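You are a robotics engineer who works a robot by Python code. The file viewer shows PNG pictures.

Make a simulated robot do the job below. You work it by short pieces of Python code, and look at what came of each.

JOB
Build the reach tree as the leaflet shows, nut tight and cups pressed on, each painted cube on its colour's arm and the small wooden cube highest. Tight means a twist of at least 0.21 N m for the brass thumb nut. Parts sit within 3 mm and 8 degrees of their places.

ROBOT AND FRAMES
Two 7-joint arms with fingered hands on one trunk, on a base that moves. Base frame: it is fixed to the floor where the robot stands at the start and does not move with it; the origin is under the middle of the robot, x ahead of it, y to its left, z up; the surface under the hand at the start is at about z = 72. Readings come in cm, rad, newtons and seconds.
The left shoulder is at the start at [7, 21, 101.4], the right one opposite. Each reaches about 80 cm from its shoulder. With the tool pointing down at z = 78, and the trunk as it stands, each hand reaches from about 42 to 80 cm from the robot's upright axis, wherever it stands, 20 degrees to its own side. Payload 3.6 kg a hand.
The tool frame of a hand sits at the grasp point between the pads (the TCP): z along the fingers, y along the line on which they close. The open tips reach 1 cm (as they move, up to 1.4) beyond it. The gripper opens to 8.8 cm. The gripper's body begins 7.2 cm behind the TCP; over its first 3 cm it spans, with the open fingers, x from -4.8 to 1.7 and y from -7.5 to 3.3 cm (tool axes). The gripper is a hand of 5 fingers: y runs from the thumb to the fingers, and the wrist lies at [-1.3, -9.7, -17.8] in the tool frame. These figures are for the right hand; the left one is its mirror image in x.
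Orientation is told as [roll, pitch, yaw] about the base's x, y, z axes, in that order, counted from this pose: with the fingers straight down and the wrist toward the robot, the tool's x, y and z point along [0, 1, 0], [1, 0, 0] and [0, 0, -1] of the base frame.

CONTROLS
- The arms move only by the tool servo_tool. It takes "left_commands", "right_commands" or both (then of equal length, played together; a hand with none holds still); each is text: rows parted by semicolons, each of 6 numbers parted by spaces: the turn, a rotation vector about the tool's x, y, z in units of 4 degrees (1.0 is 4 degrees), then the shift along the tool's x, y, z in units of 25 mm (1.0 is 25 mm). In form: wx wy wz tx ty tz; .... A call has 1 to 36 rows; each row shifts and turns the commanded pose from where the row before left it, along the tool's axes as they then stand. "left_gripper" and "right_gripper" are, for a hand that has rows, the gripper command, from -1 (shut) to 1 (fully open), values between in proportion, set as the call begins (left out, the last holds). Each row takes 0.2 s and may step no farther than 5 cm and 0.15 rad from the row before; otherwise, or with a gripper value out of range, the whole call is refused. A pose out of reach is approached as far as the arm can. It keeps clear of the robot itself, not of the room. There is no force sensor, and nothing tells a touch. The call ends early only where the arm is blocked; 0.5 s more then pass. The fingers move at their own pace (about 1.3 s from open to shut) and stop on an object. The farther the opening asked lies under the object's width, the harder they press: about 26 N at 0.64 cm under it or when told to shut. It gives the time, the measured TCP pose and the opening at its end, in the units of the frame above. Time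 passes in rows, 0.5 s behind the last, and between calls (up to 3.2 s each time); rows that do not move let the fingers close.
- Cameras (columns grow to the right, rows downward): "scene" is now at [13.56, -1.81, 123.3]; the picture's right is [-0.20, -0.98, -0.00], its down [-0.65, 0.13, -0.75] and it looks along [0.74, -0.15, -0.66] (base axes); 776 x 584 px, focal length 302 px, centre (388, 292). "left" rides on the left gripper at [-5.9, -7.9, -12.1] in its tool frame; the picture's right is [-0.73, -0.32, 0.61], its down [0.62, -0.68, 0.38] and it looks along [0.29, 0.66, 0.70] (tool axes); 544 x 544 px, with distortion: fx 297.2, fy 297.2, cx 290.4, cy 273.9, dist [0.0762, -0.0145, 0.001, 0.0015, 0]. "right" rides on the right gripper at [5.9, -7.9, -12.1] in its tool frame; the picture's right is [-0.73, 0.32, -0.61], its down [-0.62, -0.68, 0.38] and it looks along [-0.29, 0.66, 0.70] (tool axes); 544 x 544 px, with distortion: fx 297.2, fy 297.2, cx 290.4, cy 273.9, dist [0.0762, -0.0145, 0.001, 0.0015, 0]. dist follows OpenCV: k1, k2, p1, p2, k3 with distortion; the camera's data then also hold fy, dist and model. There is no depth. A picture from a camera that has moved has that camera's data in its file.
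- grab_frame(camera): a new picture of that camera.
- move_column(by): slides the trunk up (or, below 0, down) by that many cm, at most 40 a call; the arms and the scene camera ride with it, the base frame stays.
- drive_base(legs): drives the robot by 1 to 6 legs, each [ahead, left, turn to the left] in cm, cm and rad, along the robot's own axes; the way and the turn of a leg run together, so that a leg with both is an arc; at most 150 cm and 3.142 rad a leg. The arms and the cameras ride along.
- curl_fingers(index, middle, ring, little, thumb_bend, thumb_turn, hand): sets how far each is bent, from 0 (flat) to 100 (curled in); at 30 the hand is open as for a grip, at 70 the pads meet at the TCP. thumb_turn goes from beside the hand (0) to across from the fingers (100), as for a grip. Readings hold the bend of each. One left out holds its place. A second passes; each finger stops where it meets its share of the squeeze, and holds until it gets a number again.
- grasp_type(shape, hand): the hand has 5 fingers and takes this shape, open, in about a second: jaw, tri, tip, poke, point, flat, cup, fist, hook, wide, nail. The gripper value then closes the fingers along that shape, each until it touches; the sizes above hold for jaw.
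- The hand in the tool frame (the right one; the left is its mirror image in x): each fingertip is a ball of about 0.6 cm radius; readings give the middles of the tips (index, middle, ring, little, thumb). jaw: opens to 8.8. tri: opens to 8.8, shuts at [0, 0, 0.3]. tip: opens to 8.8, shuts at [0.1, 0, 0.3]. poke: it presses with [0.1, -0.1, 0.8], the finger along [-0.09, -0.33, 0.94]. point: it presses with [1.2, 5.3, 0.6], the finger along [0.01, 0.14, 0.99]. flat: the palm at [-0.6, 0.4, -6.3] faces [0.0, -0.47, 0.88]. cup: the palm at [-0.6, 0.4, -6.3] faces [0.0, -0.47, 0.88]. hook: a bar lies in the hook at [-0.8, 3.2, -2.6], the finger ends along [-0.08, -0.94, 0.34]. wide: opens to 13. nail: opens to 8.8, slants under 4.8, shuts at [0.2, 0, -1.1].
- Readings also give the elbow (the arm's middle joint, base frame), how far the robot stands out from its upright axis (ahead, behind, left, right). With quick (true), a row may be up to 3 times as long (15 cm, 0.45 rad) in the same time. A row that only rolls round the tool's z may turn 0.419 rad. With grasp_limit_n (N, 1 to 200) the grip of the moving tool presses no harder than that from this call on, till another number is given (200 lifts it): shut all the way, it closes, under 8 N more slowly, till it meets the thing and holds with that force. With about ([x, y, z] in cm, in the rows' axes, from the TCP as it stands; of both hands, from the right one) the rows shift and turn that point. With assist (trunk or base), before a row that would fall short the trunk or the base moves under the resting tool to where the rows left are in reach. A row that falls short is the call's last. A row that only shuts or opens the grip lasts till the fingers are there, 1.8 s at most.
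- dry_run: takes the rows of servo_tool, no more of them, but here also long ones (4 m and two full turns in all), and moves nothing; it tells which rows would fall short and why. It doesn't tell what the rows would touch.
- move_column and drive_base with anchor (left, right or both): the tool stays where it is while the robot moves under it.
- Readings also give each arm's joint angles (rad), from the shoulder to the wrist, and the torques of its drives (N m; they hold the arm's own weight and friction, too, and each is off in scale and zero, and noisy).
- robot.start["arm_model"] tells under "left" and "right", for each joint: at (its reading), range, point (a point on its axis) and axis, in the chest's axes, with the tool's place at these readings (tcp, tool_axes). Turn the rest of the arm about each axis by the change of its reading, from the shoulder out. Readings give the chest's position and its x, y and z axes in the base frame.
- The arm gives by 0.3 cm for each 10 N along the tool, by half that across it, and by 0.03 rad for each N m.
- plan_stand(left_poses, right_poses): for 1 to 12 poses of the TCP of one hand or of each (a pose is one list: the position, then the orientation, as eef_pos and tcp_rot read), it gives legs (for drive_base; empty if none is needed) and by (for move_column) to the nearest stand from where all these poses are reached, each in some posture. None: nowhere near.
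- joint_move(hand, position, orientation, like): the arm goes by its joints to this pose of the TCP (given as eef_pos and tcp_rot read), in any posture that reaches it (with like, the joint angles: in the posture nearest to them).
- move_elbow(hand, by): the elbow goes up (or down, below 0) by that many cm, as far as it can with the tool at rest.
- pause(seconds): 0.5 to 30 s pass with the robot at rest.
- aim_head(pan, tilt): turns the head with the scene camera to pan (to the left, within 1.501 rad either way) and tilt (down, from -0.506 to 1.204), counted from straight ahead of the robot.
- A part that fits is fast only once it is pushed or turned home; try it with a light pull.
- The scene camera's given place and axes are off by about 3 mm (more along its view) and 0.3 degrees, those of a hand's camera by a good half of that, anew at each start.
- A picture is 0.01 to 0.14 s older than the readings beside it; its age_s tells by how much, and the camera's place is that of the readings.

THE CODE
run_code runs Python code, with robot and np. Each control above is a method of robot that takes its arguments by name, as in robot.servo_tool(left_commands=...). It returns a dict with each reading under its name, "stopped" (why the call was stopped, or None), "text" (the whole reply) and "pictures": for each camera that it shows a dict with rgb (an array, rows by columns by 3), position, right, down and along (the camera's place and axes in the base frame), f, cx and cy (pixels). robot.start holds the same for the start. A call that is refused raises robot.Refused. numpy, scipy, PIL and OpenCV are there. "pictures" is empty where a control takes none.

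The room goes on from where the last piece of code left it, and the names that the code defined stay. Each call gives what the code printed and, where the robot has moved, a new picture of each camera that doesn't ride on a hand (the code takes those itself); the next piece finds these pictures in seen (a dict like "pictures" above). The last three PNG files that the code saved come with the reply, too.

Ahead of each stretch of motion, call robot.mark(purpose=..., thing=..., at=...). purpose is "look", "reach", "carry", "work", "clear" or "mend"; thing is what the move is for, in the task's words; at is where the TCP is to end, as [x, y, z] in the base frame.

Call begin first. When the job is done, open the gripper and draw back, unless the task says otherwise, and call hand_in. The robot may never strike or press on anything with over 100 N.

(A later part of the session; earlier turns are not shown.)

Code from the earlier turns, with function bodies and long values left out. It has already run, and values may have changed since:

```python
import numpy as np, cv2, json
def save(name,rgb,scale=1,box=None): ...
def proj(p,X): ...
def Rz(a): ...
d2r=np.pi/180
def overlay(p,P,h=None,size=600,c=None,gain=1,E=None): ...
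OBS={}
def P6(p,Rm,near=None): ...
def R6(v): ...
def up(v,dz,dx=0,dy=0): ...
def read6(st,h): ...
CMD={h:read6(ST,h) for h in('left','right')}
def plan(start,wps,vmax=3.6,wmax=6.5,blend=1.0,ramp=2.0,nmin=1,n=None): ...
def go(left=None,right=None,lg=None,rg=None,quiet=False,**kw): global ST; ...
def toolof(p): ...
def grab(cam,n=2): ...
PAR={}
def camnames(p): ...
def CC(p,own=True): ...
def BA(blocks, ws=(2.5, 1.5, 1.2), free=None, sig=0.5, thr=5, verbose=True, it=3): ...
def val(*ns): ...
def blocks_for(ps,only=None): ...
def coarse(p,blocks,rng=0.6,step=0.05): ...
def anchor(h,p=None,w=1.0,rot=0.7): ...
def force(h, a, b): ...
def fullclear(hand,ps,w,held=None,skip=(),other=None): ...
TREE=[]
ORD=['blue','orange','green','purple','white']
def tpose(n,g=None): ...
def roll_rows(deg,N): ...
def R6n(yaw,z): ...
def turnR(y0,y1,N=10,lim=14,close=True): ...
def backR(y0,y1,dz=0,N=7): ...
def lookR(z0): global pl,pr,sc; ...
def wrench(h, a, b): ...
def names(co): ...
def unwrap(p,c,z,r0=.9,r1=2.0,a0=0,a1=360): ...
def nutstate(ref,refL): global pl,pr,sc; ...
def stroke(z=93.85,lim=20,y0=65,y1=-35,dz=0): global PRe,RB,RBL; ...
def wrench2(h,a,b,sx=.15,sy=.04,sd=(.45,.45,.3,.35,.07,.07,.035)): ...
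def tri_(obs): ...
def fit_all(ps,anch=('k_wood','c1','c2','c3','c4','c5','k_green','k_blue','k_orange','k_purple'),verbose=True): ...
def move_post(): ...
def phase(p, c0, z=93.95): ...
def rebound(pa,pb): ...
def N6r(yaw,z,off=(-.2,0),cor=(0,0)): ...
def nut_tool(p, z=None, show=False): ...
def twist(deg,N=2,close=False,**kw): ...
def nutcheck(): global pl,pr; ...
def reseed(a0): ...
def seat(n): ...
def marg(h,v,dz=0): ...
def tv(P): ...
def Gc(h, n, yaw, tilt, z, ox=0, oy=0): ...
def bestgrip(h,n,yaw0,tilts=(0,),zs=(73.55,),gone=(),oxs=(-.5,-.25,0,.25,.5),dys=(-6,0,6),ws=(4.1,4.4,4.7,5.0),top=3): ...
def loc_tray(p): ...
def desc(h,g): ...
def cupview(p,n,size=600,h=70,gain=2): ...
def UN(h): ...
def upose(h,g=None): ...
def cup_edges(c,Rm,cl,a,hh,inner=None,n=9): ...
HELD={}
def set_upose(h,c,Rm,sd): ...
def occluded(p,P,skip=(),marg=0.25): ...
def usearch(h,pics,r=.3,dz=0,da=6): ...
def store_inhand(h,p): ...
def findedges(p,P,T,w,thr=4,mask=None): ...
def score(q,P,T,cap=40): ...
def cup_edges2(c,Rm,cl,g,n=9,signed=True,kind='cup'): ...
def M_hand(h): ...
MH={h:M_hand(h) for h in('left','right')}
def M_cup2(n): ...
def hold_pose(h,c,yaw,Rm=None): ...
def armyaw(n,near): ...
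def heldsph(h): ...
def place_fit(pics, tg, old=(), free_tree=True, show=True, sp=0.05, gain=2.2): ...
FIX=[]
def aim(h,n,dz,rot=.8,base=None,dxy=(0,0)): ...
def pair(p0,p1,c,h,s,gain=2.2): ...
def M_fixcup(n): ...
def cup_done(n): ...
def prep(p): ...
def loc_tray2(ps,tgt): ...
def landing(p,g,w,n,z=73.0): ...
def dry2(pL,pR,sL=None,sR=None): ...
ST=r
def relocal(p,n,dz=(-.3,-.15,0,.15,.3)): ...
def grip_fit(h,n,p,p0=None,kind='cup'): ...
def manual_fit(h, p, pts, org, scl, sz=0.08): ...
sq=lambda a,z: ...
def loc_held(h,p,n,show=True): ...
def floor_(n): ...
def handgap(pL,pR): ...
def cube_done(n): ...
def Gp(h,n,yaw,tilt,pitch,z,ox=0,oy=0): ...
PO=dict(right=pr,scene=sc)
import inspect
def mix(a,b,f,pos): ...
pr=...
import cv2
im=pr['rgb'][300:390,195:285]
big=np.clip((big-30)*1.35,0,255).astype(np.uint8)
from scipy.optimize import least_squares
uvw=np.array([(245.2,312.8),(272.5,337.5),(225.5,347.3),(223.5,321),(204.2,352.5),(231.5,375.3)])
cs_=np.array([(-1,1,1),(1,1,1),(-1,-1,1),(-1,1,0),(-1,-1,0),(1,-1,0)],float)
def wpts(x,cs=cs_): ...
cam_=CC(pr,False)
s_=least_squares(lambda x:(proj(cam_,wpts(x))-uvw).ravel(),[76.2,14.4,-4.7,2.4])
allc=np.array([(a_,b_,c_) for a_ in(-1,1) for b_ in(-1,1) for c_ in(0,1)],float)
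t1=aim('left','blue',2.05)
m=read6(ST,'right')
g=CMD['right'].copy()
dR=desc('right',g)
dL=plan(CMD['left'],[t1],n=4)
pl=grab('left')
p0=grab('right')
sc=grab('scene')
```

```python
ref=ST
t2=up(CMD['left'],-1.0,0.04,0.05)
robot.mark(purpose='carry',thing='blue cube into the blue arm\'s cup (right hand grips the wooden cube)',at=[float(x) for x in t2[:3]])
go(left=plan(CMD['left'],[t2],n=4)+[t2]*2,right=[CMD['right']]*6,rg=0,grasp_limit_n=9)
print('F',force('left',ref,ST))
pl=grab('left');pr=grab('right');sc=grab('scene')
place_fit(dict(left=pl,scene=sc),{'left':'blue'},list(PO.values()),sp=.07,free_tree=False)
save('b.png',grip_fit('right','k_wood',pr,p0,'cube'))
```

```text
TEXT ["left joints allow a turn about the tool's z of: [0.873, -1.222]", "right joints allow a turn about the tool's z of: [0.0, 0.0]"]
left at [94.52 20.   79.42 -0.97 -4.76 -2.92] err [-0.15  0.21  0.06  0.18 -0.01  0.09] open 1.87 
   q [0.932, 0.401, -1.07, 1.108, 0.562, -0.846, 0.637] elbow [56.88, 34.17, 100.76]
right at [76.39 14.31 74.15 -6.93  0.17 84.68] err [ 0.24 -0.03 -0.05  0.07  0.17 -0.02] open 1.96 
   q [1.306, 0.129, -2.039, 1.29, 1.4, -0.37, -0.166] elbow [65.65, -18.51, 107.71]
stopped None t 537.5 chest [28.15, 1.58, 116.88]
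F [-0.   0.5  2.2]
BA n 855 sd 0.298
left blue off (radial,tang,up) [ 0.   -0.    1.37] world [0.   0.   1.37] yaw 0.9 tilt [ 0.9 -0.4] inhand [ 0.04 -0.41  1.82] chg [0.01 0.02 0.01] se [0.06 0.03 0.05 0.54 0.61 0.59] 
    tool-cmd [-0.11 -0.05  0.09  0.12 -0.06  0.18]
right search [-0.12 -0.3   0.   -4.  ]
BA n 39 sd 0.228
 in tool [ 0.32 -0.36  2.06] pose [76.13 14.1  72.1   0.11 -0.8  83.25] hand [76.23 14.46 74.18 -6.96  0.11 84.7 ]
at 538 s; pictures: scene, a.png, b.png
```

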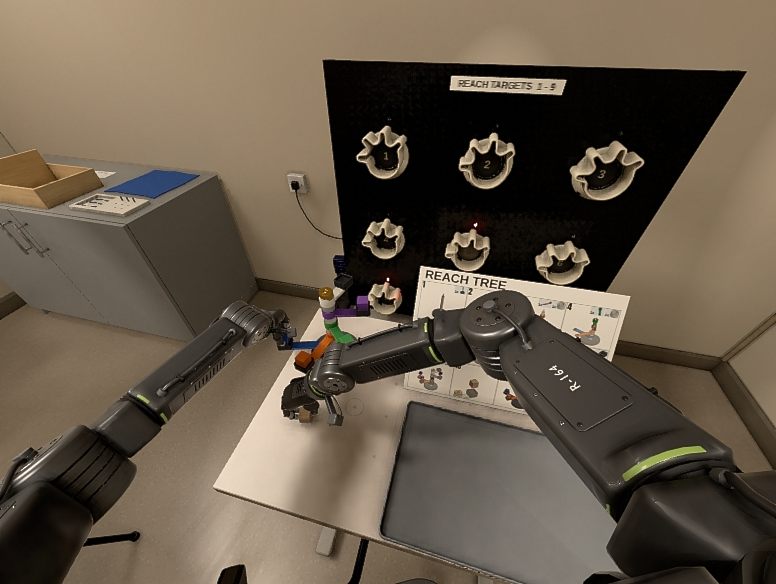

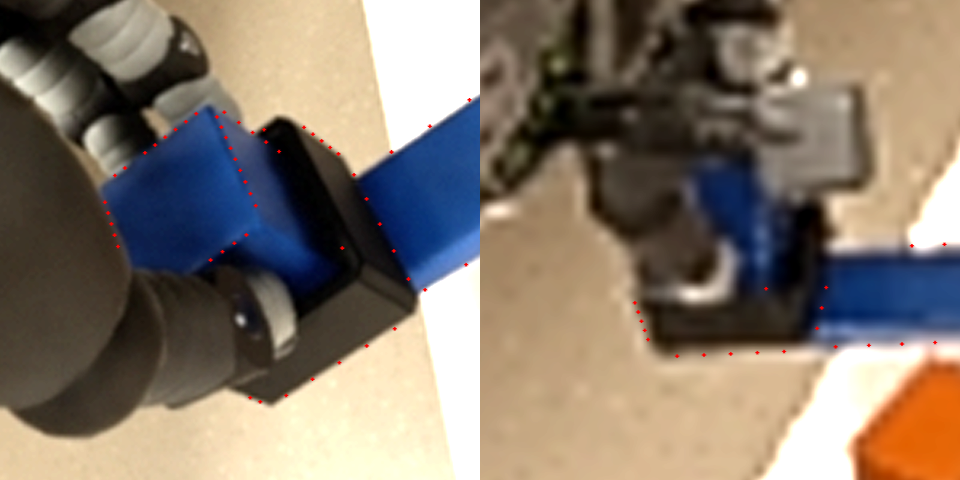

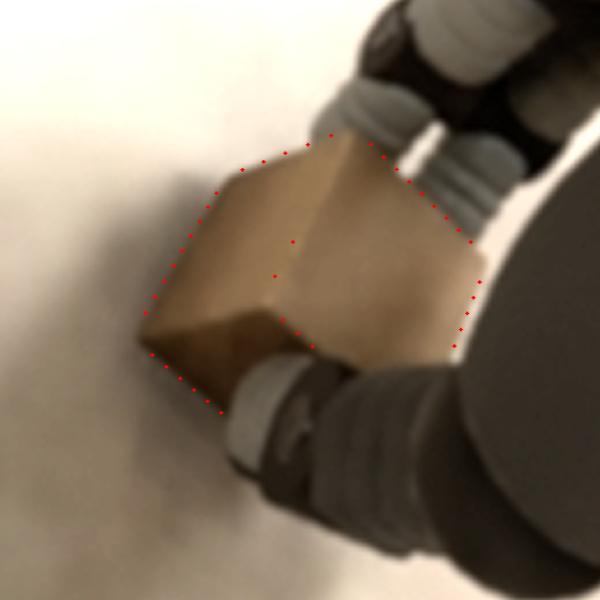

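```python
t3=up(CMD['left'],0.1)
robot.mark(purpose='clear',thing='blue cube',at=[float(x) for x in t3[:3]])
go(left=[t3]*4,lg=4.1)
plb=pl
pl=grab('left');sc=grab('scene')
place_fit(dict(left=pl,scene=sc),{'left':'blue'},list(PO.values()),sp=.15,free_tree=False)
```

```text
TEXT ["left joints allow a turn about the tool's z of: [0.873, -1.222]"]
left at [94.64 19.84 79.44 -0.97 -4.76 -2.92] err [-0.03  0.05 -0.02  0.18 -0.01  0.09] open 3.97 
   q [0.932, 0.401, -1.07, 1.107, 0.564, -0.843, 0.635] elbow [56.87, 33.97, 100.57]
stopped None t 539.0 chest [28.19, 1.58, 116.88]
BA n 811 sd 0.279
left blue off (radial,tang,up) [ 0.03 -0.14  1.24] world [0.14 0.02 1.24] yaw 1.3 tilt [ 0.6 -1.6] inhand [ 0.02 -0.39  1.9 ] chg [-0.02  0.01  0.09] se [0.08 0.04 0.07 0.56 0.65 0.56] 
    tool-cmd [ 0.01 -0.01 -0.06  0.12 -0.18  0.11]
at 539 s; pictures: scene, a.png
```

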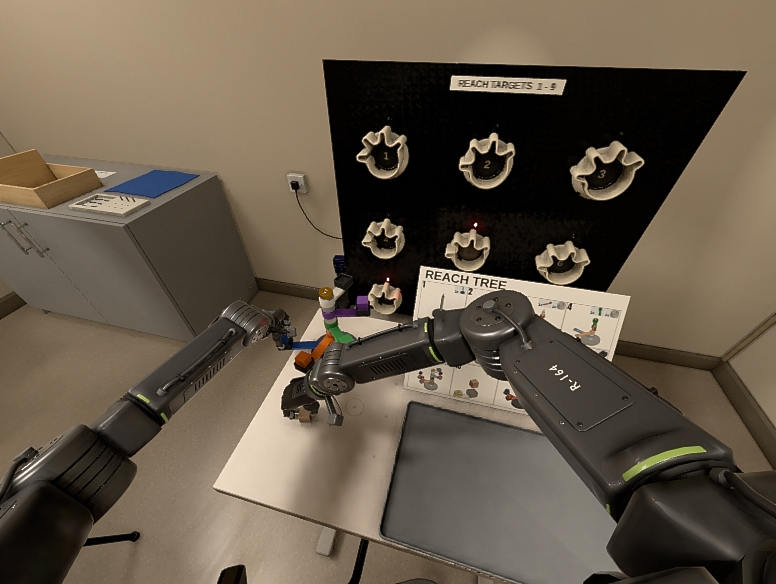

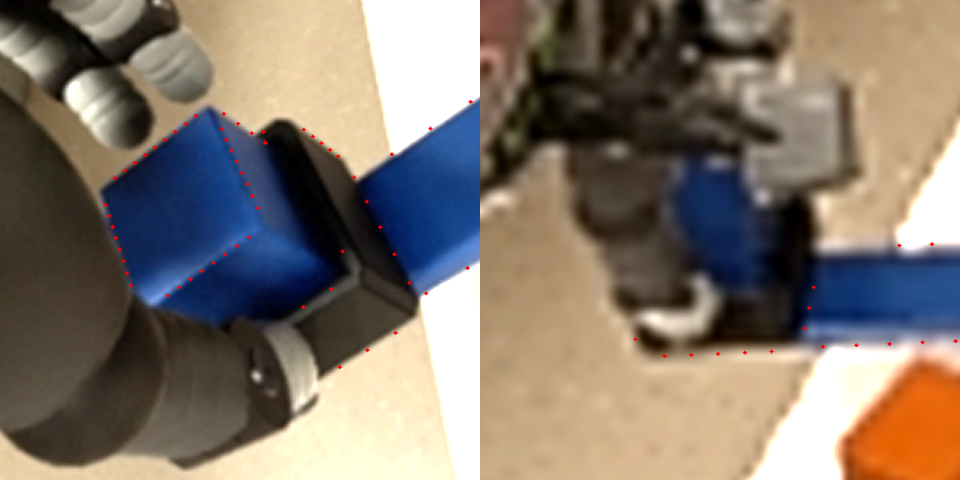

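```python
cube_done('blue');PO=dict(left=pl,scene=sc,right=PO['right'])
anchor('right',pr)
tR=hold_pose('right',seat('white')+[0,0,2.8],armyaw('white',53));print('tR',tR.round(2),marg('right',tR),seat('white').round(2))
b=CMD['right'].copy()
wR=[up(b,3.2,-.3),mix(b,tR,.15,(75,10,84)),mix(b,tR,.45,(78,3,94)),mix(b,tR,.75,(87,0,99.5)),up(tR,2.6,-3,-1.2),tR]
pR=plan(b,wR,vmax=3.4,wmax=6,blend=.8)
print(len(pR),[marg('right',v) for v in pR[::2]])
a=CMD['left'].copy()
def camat(p,v):
    t,Rt=toolof(p);q=dict(p);R2=R6(v)@Rt.T
    q['position']=v[:3]+R2@(np.array(p['position'])-t)
    for k in('right','down','along'):q[k]=R2@np.array(p[k])
    return q
pts=np.array([seat(n)+[0,0,2.4] for n in ORD])
for v in ([86,28,92,0,-8,-35],[82,28,93,0,-10,-35],[84,28,93,0,-15,-40],[80,27,94,0,-15,-35],[88,28,92,0,-15,-45]):
    v=np.array(v,float);print(v,marg('left',v),proj(camat(pl,v),pts).round().tolist(),camat(pl,v)['position'].round(1))
```

```text
anchor right [ 0.14  0.07 -0.03  0.04  0.13 -0.  ]
tR [98.94  3.66 96.16 -6.18  0.29 55.25] 0.52 [98.65  3.4  91.29]
17 [0.61, 0.72, 0.73, 0.69, 0.68, 0.69, 0.66, 0.65, 0.52]
[ 86.  28.  92.   0.  -8. -35.] 0.82 [[365.0, 282.0], [484.0, 209.0], [520.0, 58.0], [417.0, 23.0], [323.0, 49.0]] [ 74.8  28.6 102.9]
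[ 82.  28.  93.   0. -10. -35.] 0.72 [[346.0, 285.0], [439.0, 222.0], [467.0, 96.0], [387.0, 63.0], [307.0, 83.0]] [ 70.5  28.8 103.5]
[ 84.  28.  93.   0. -15. -40.] 0.83 [[361.0, 306.0], [458.0, 234.0], [475.0, 112.0], [391.0, 90.0], [314.0, 111.0]] [ 72.   30.4 102.6]
[ 80.  27.  94.   0. -15. -35.] 0.59 [[345.0, 305.0], [427.0, 249.0], [453.0, 136.0], [383.0, 104.0], [311.0, 121.0]] [ 67.8  28.3 103.6]
[ 88.  28.  92.   0. -15. -45.] 0.83 [[379.0, 310.0], [493.0, 220.0], [497.0, 90.0], [397.0, 77.0], [316.0, 102.0]] [ 76.2  31.4 101.6]
at 539 s; pictures: none, as the robot has not moved
```

```python
fL=np.array([81,28,94,0,-15,-35.])
pL=[up(a,.9),up(a,2.6)]+plan(up(a,2.6),[up(a,4.6,-.8,.8),fL],vmax=2.4,wmax=5,blend=.8,ramp=1.5)
pR2=[b]*1+pR;N=max(len(pL),len(pR2));pl2=pL+[pL[-1]]*(N-len(pL));pr2=pR2+[pR2[-1]]*(N-len(pR2))
hg=handgap(pl2,pr2);fcR=fullclear('right',pr2,2.0,heldsph('right'),other=pl2);fcL=fullclear('left',pl2,6.0,other=pr2);d_=dry2(pl2,pr2)
print(N,hg,'\n',fcR,'\n',fcL,'\n',d_,[marg('left',v) for v in pL[::2]])
ok=min(hg)>2.5 and 'every row is in reach' in d_ and fcL[0][0]>.4 and all(o[0]>.9 or o[3]<2 for o in fcR)
print(ok)
if ok:
    robot.mark(purpose='carry',thing='small wooden cube to the cup of the highest (white) arm; left hand draws back',at=[float(x) for x in tR[:3]])
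    go(left=pl2,right=pr2,lg=8.8)
    pl=grab('left');pr=grab('right');sc=grab('scene')
    save('b.png',np.hstack([pl['rgb'],pr['rgb']]))
```

```text
18 [5.9, 6.3, 6.3, 6.5, 6.0, 7.2, 8.9, 11.8, 15.6, 17.4, 18.4, 19.7, 20.7, 21.3, 22.0, 22.7, 23.2, 23.3] 
 [(-0.07, 'table', 'held', 0), (0.94, 'cup_white', 'held', 17), (2.1, 'white_stud', 'held', 17), (2.14, 'cup_orange', 'palm', 0), (2.64, 'cube_orange', 'palm', 0)] 
 [(1.38, 'cube_blue', 'thumb', 0), (1.68, 'cup_blue', 'thumb', 0), (3.3, 'blue_stud', 'thumb', 0), (3.33, 'blue_bar', 'nail', 0), (5.95, 'otherhand', 'cam', 0)] 
 every row is in reach [0.78, 0.74, 0.75, 0.8, 0.75, 0.65]
True
TEXT ["left joints allow a turn about the tool's z of: [1.92, -1.222]", "right joints allow a turn about the tool's z of: [1.571, 0.0]"]
left at [ 81.04  28.18  94.02  -0.17 -14.78 -34.72] err [ 0.04  0.18  0.02 -0.17  0.22  0.28] open 8.11 
   q [0.867, 1.141, -0.955, 1.881, 1.332, -0.709, -0.044] elbow [44.13, 50.59, 108.44]
right at [98.97  3.58 96.07 -6.25  0.29 55.35] err [ 0.03 -0.08 -0.09 -0.07 -0.    0.1 ] open 2.04 
   q [1.569, 0.126, -1.707, 0.66, 1.855, -0.855, -0.478] elbow [66.83, -17.96, 116.11]
stopped None t 543.2 chest [28.21, 1.65, 116.76]
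at 544 s; pictures: scene, b.png
```

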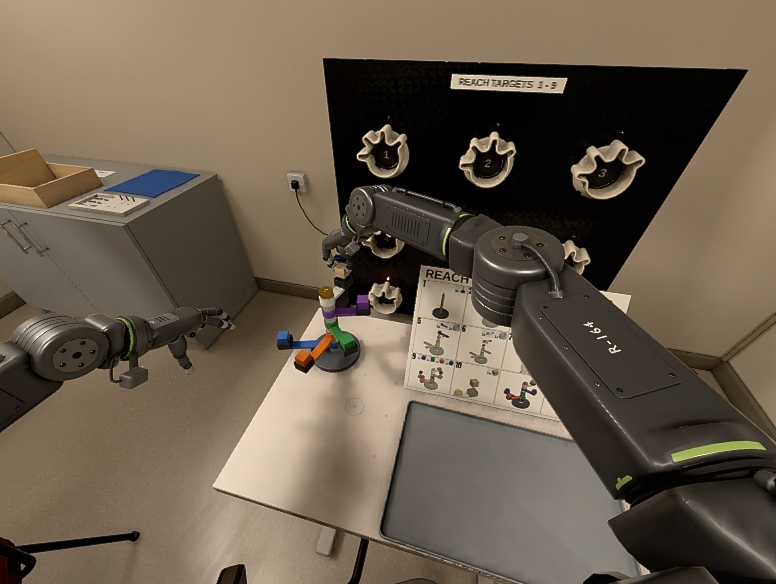

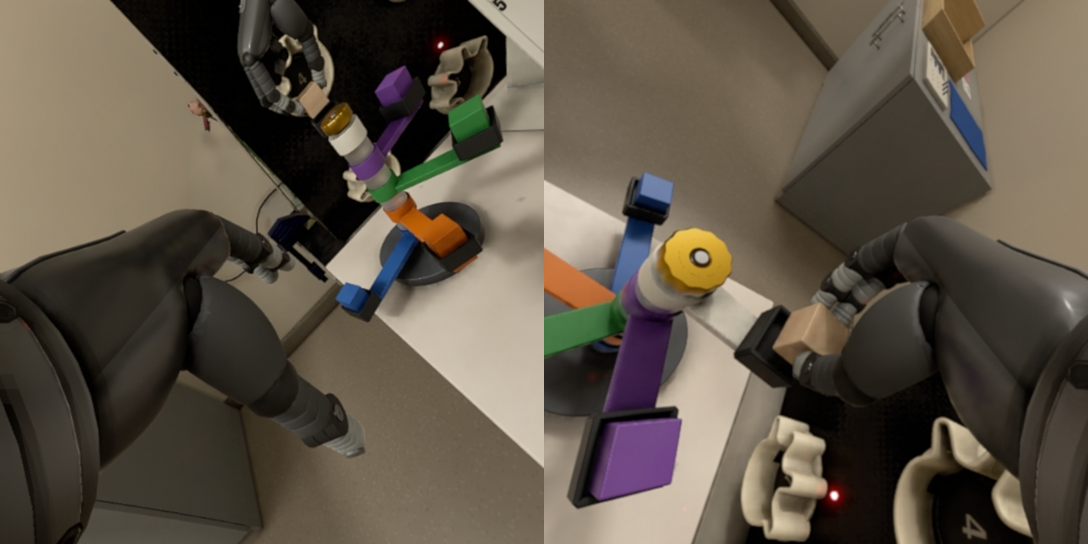

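```python
place_fit(dict(right=pr,scene=sc,left=pl),{'right':'white'},[PO['left']],sp=.07)
print(seat('white').round(2),val('whiteA'),val('px','py'))
```

```text
BA n 1072 sd 0.318
right white off (radial,tang,up) [0.17 0.12 2.54] world [ 0.21 -0.01  2.54] yaw 1.5 tilt [-0.8  1.2] inhand [ 0.29 -0.36  2.12] chg [-0.03  0.    0.06] se [0.02 0.01 0.02 0.4  0.35 0.51] 
    tool-cmd [ 0.03  0.07 -0.13 -0.12 -0.03  0.06]
[98.5   3.46 91.36] [323.54798653] [93.25002617  7.35708802]
at 544 s; pictures: a.png
```

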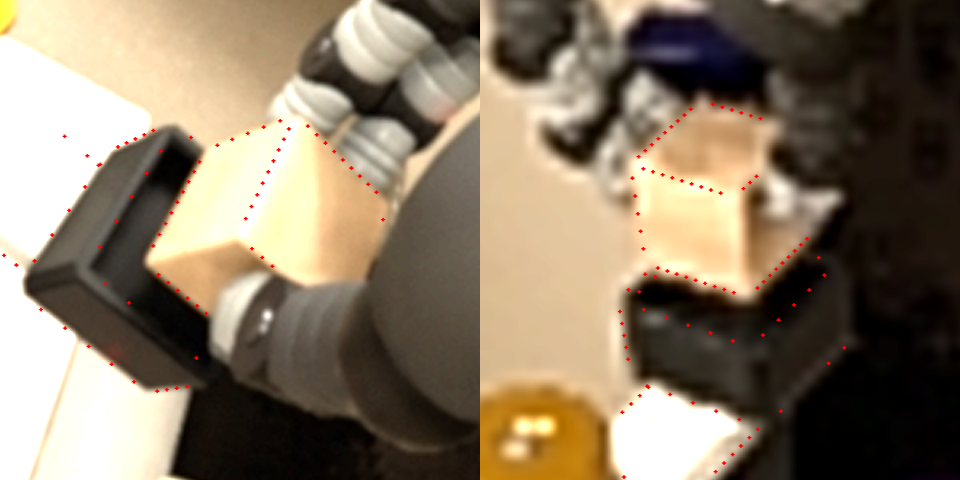

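```python
t1=aim('right','white',2.05);print('step',(t1-CMD['right']).round(2))
robot.mark(purpose='carry',thing='small wooden cube into the cup of the highest (white) arm',at=[float(x) for x in t1[:3]])
PW=[pr,pl,sc]
go(right=plan(CMD['right'],[t1],n=3))
pl=grab('left');pr=grab('right');sc=grab('scene')
place_fit(dict(right=pr,scene=sc,left=pl),{'right':'white'},[],sp=.07,free_tree=False,gain=1.5)
```

```text
step [-0.25 -0.02 -0.48 -0.43 -1.07 -1.16]
TEXT ["right joints allow a turn about the tool's z of: [1.571, -0.175]"]
right at [98.69  3.57 95.67 -6.59 -0.74 54.2 ] err [-0.01 -0.07 -0.01  0.02  0.03  0.11] open 1.99 
   q [1.574, 0.168, -1.731, 0.756, 1.817, -0.801, -0.393] elbow [67.24, -19.17, 116.81]
stopped None t 544.6 chest [28.21, 1.66, 116.76]
BA n 971 sd 0.321
right white off (radial,tang,up) [-0.05 -0.02  2.11] world [-0.05  0.01  2.11] yaw 0.7 tilt [-0.7  0.8] inhand [ 0.25 -0.37  2.15] chg [-0.04 -0.01  0.03] se [0.02 0.02 0.02 0.48 0.41 0.53] 
    tool-cmd [-0.05  0.11 -0.04  0.   -0.06  0.1 ]
at 545 s; pictures: scene, a.png
```

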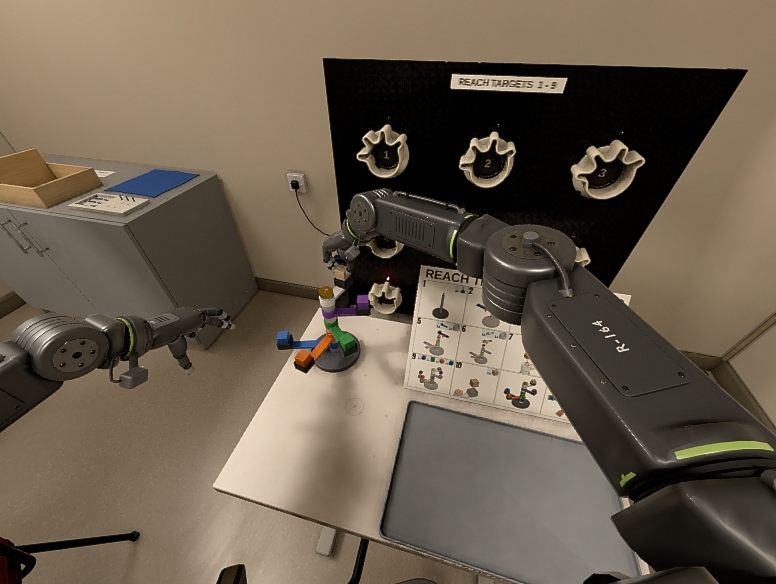

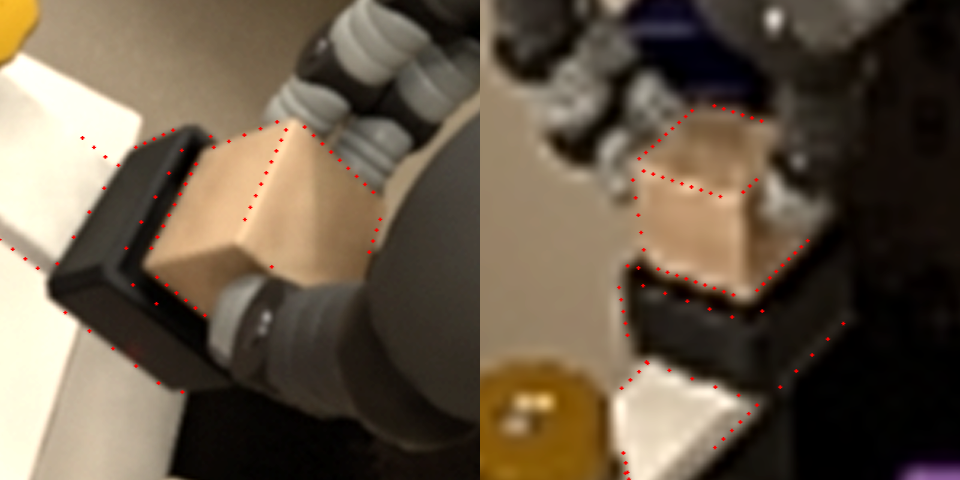

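```python
ref=ST
t2=up(CMD['right'],-0.95,0.04,0.0)
robot.mark(purpose='carry',thing='small wooden cube into the cup of the highest (white) arm',at=[float(x) for x in t2[:3]])
go(right=plan(CMD['right'],[t2],n=4))
print('F',force('right',ref,ST))
pl=grab('left');pr=grab('right');sc=grab('scene')
place_fit(dict(right=pr,scene=sc,left=pl),{'right':'white'},[],sp=.07,free_tree=False,gain=1.5)
```

```text
TEXT ["right joints allow a turn about the tool's z of: [1.571, -0.175]"]
right at [98.79  3.71 94.83 -6.59 -0.74 54.2 ] err [0.05 0.07 0.1  0.02 0.03 0.11] open 2.0 
   q [1.553, 0.154, -1.724, 0.724, 1.817, -0.794, -0.415] elbow [66.89, -18.79, 115.6]
stopped None t 545.9 chest [28.16, 1.64, 116.77]
F [-0.8 -0.9  2. ]
BA n 910 sd 0.296
right white off (radial,tang,up) [0.02 0.05 1.25] world [0.05 0.03 1.25] yaw -0.4 tilt [-2.2  1.2] inhand [ 0.25 -0.39  2.13] chg [ 0.01 -0.02 -0.02] se [0.04 0.02 0.02 0.69 0.69 0.64] 
    tool-cmd [ 0.03  0.14  0.04 -0.01 -0.04  0.1 ]
at 546 s; pictures: scene, a.png
```

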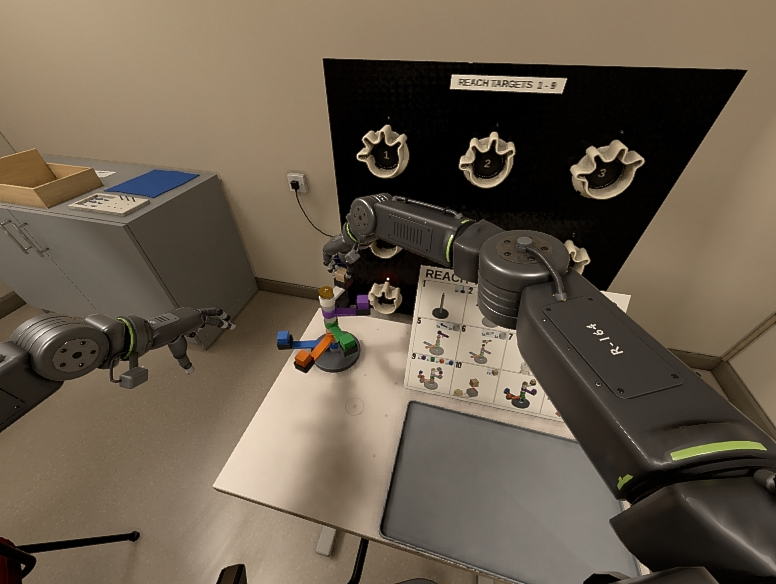

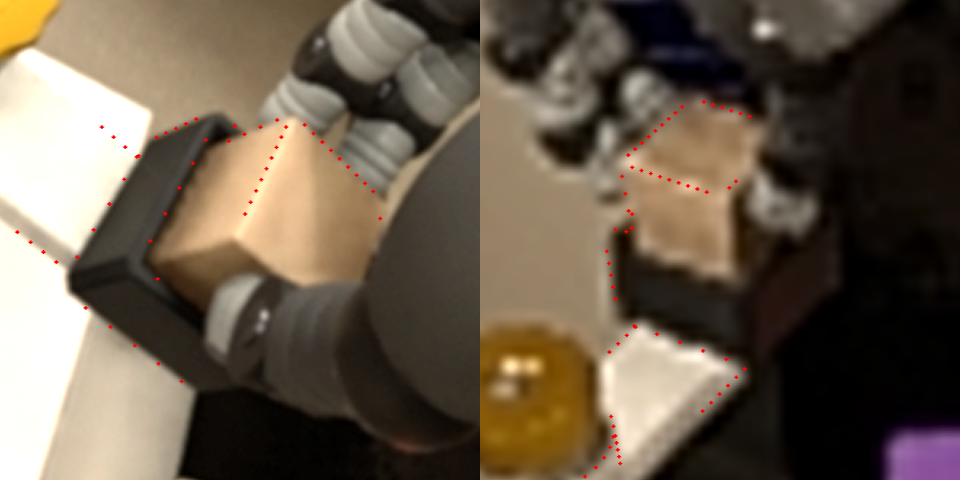

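```python
t3=up(CMD['right'],0.1)
robot.mark(purpose='clear',thing='small wooden cube',at=[float(x) for x in t3[:3]])
go(right=[t3]*4,rg=4.1)
pl=grab('left');pr=grab('right');sc=grab('scene')
place_fit(dict(right=pr,scene=sc,left=pl),{'right':'white'},[],sp=.15,free_tree=False,gain=1.5)
```

```text
TEXT ["right joints allow a turn about the tool's z of: [1.571, -0.175]"]
right at [98.76  3.67 94.81 -6.59 -0.74 54.2 ] err [ 0.02  0.03 -0.02  0.02  0.03  0.11] open 3.97 
   q [1.555, 0.161, -1.726, 0.737, 1.813, -0.792, -0.408] elbow [67.14, -19.07, 115.69]
stopped None t 547.5 chest [28.22, 1.66, 116.76]
BA n 906 sd 0.283
right white off (radial,tang,up) [0.07 0.11 1.29] world [0.13 0.04 1.29] yaw 0.2 tilt [ 0.2 -2.4] inhand [ 0.19 -0.27  2.08] chg [-0.06  0.12 -0.05] se [0.03 0.02 0.02 0.44 0.51 0.56] 
    tool-cmd [-0.01  0.09 -0.08  0.02 -0.06  0.05]
at 548 s; pictures: scene, a.png
```

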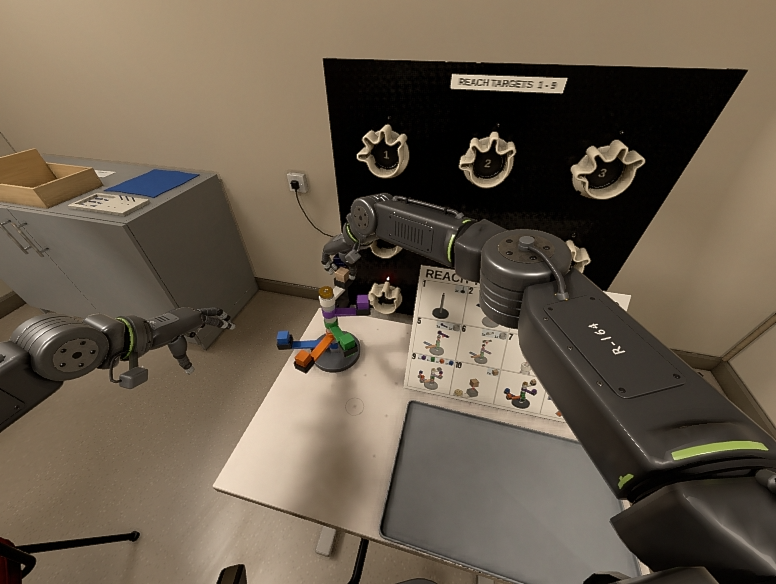

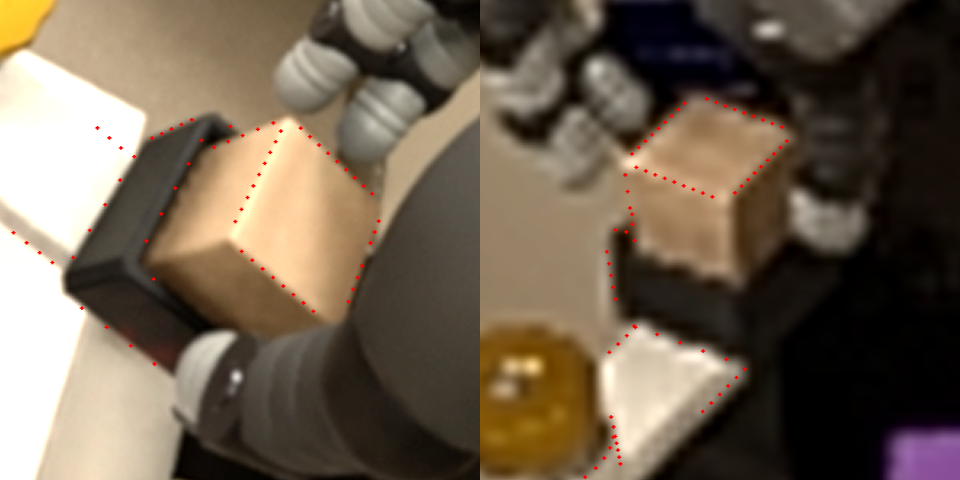

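```python
cube_done('white')
b=CMD['right'].copy();fR=np.array([77,-4,100,0,-8,12.])
pR=[up(b,.9),up(b,2.6)]+plan(up(b,2.6),[up(b,5.2,-1.0,-.4),mix(b,fR,.45,(89,0,102)),fR],vmax=3.2,wmax=6,blend=.8,ramp=1.5)
fc=fullclear('right',pR,8.8);fc2=fullclear('right',pR[:3],4.1);mg=[marg('right',v) for v in pR];d_=dry2([CMD['left']]*len(pR),pR)
print(len(pR),fc,'\n',fc2,'\n',mg,d_,min(handgap([CMD['left']]*len(pR),pR)))
print(proj(camat(pr,fR),pts).round().tolist())
ok=fc[0][0]>.8 and fc2[0][0]>.3 and min(mg)>.1 and 'every row is in reach' in d_
print(ok)
if ok:
    robot.mark(purpose='clear',thing='finished reach tree',at=[float(x) for x in fR[:3]])
    go(right=pR,rg=8.8)
    pl=grab('left',4);pr=grab('right',4);sc=grab('scene',4)
    save('b.png',np.hstack([pl['rgb'],pr['rgb']]))
```

```text
12 [(2.93, 'cube_white', 'thumb', 0), (3.09, 'cup_white', 'thumb', 0), (3.98, 'cube_purple', 'thumb', 0), (4.68, 'white_bar', 'thumb', 0), (4.76, 'white_stud', 'thumb', 0)] 
 [(0.62, 'cube_white', 'thumb', 0), (1.57, 'cup_white', 'nail', 0), (3.14, 'white_stud', 'nail', 0), (3.38, 'white_bar', 'nail', 0), (4.46, 't_nut', 'index', 0)] 
 [0.56, 0.57, 0.6, 0.67, 0.66, 0.65, 0.63, 0.57, 0.53, 0.43, 0.31, 0.27] every row is in reach 23.2
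[[106.0, 173.0], [75.0, 219.0], [171.0, 277.0], [261.0, 255.0], [280.0, 190.0]]
True
TEXT ["right joints allow a turn about the tool's z of: [2.094, -0.698]"]
right at [77.08 -4.08 99.83  0.17 -8.37 12.32] err [ 0.08 -0.08 -0.17  0.17 -0.37  0.32] open 8.23 
   q [1.988, 0.705, -2.049, 2.25, 0.845, -1.136, 1.644] elbow [60.81, -35.55, 125.89]
stopped None t 552.6 chest [28.03, 1.62, 116.91]
at 553 s; pictures: scene, b.png
```

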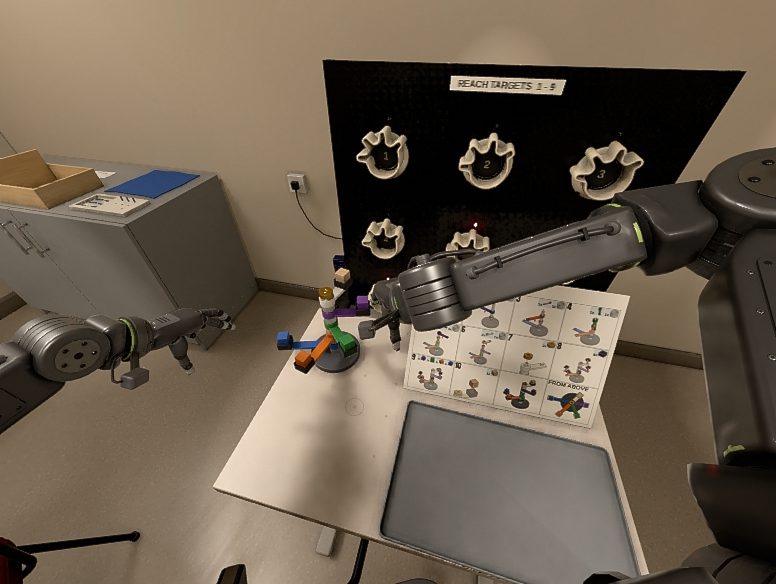

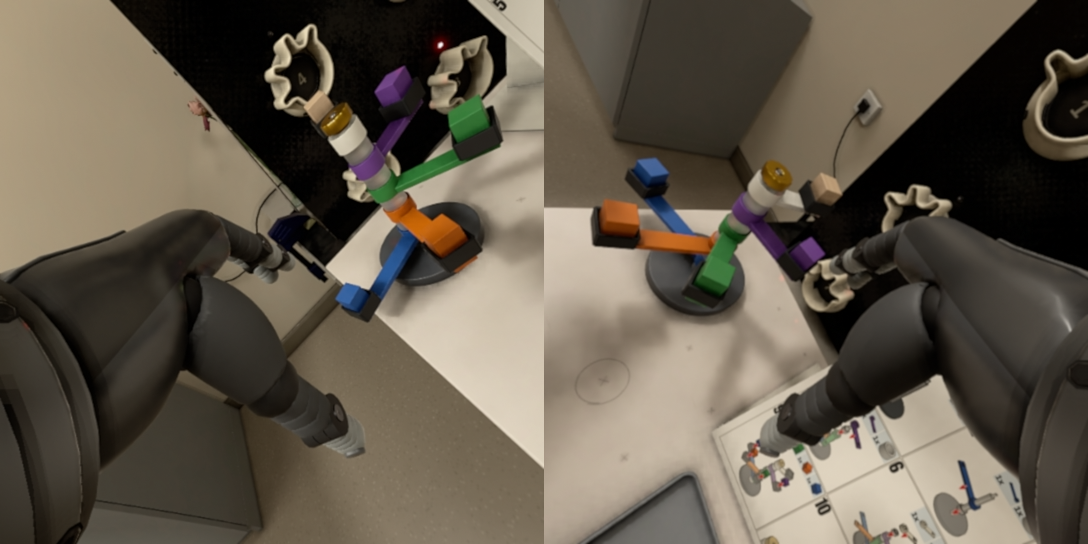

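```python
def crop(p,x0,y0,x1,y1,s,g=1.25):
    im=cv2.resize(p['rgb'][y0:y1,x0:x1],None,fx=s,fy=s,interpolation=cv2.INTER_CUBIC).astype(float)
    return np.clip(255*(im/255*g)**.85,0,255).astype(np.uint8)
save('a.png',crop(pl,290,50,520,335,4))
save('b.png',crop(pr,35,145,310,325,4.5))
save('c.png',crop(sc,400,335,610,430,6))
for p in (pl,pr,sc):prep(p)
ps=[pl,pr,sc]
for p in ps:
    bl=blocks_for([p],['stand']+TREE+FIX);coarse(p,bl,.4);ow=camnames(p)[1];BA(bl,ws=(2,1.5),free=lambda k:k in ow,verbose=False)
ow=sum((camnames(p)[1] for p in ps),[]);tn=[n+k for n in ORD for k in 'XYZAPQ']+['px','py']
BA(blocks_for(ps,['stand']+TREE+FIX),ws=(1.5,1.2),free=lambda k:k in ow or k in tn)
for n in ORD:print(n,val(*[n+k for k in 'XYZAPQ']).round(2),seat(n).round(2))
print(val('px','py'))
```

```text
BA n 880 sd 0.251
blue [ 0.02  0.04 75.38 86.1  -0.85  1.41] [94.26 19.88 76.27]
orange [  0.01  -0.01  79.22 144.93  -0.45   0.04] [84.38 13.7  80.01]
green [  0.01   0.01  83.06 203.34  -0.25  -0.2 ] [84.66  3.63 83.8 ]
purple [  0.01   0.02  86.85 265.34   0.71   1.16] [92.71 -0.57 87.45]
white [ -0.01  -0.03  90.64 322.71  -0.91  -0.72] [98.53  3.44 91.44]
[93.36584164  7.3905785 ]
at 553 s; pictures: a.png, b.png, c.png
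```

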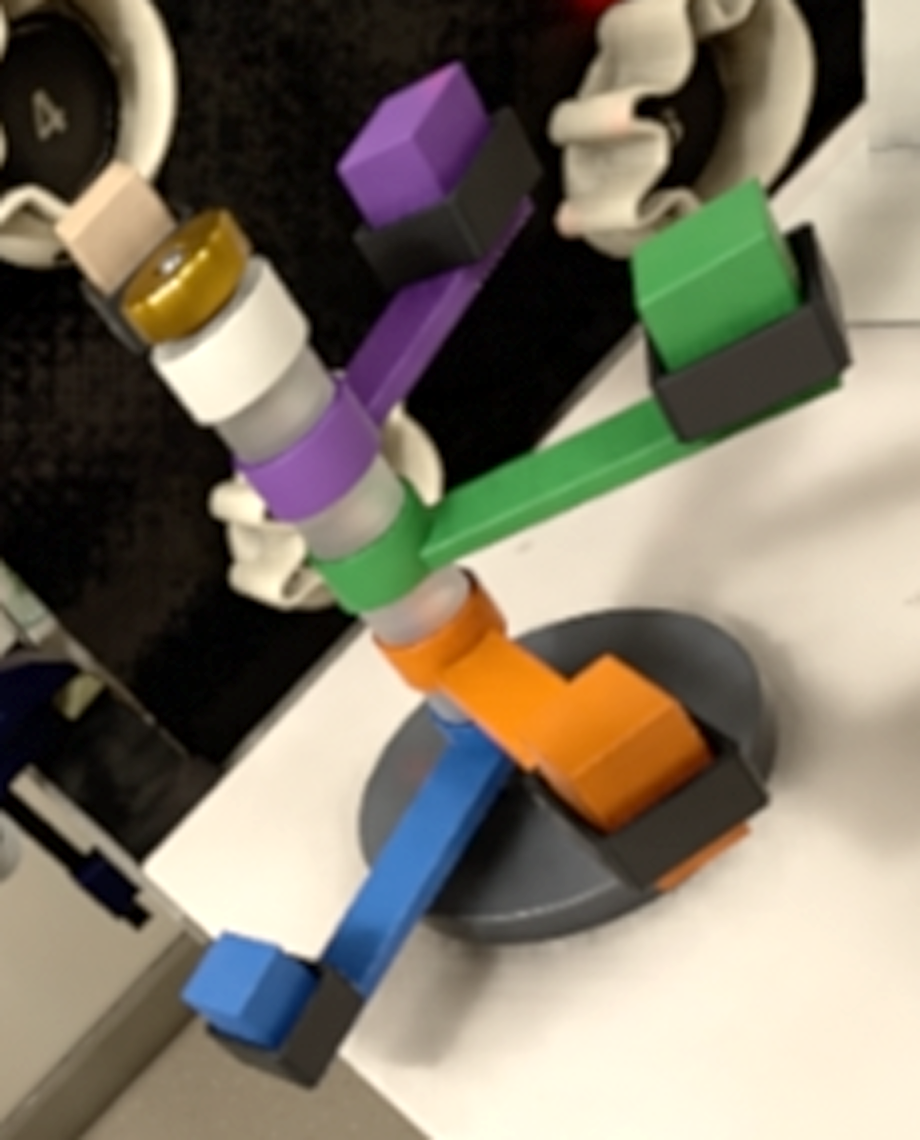

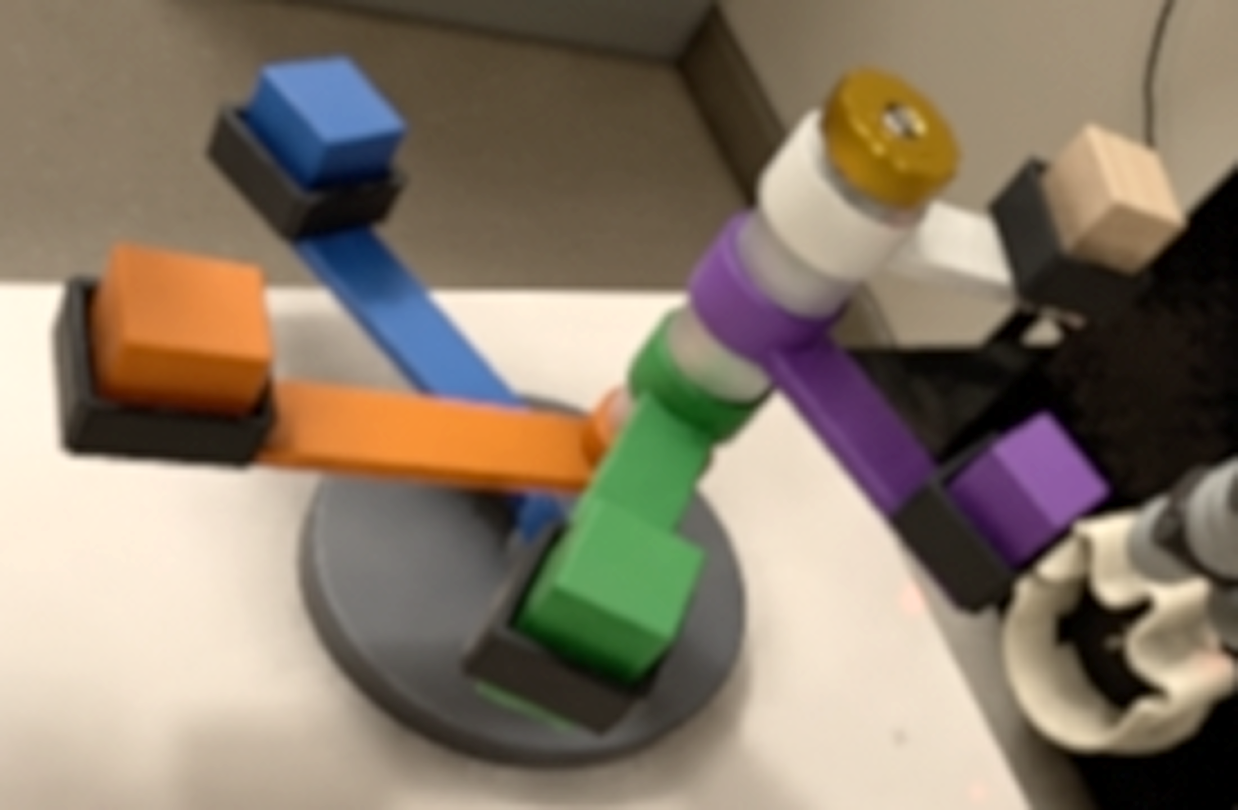

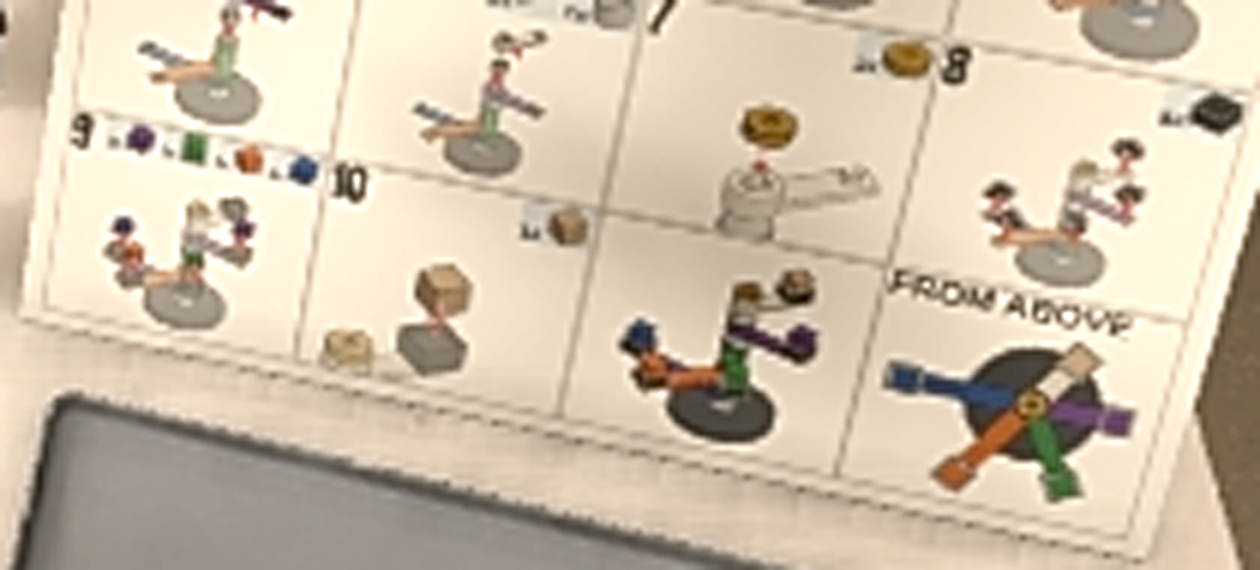

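```python
HELD['right']=dict(HELD['right'],kind='cube')
for n in ORD:
    c,Rm=tpose(n);set_upose('right',floor_(n),Rz(val(n+'A')[0]*d2r),[.4,.4,.4,8,8,10])
    for p in ps:
        prep(p);p['obs'].pop('cube_'+n,None);p['obs']['heldright']=('b',floor_(n)+[0,0,1.22],Rm,np.array([1.22]*3))
    BA([(p,MH['right'],('heldright',)) for p in ps],ws=(2,1.5,1.2),free=lambda k:k in UN('right'),thr=3,verbose=False)
    c,Rc=upose('right');a_=val(n+'A')[0];ctr=c+Rc@[0,0,1.22]
    print(n,'centre off (radial,tang,up from seat)',(Rz(a_*d2r).T@(ctr-seat(n))).round(2),'yaw',round((val(UN('right')[5])[0]-a_+45)%90-45,1),'tilt',val(*UN('right')[3:5]).round(1),'se',np.round([BA.se.get(k,9) for k in UN('right')],2))
```

```text
blue centre off (radial,tang,up from seat) [ 0.09 -0.18  2.43] yaw 1.1 tilt [ 0.9 -3.5] se [0.03 0.03 0.02 0.77 0.66 0.83]
orange centre off (radial,tang,up from seat) [-0.    0.06  2.5 ] yaw 1.4 tilt [ 0.2 -2.6] se [0.02 0.02 0.02 0.59 0.62 0.58]
green centre off (radial,tang,up from seat) [-0.03  0.11  2.45] yaw 1.1 tilt [-2.1 -3.4] se [0.03 0.03 0.02 0.61 0.65 0.67]
purple centre off (radial,tang,up from seat) [0.04 0.03 2.61] yaw -0.2 tilt [-1.9 -3.3] se [0.03 0.02 0.01 0.58 0.59 0.82]
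white centre off (radial,tang,up from seat) [0.03 0.08 2.46] yaw -3.2 tilt [-1.  -3.5] se [0.03 0.02 0.01 0.53 0.56 0.88]
at 553 s; pictures: none, as the robot has not moved
```

Request:
hand_in()

```text
Handed in.
```

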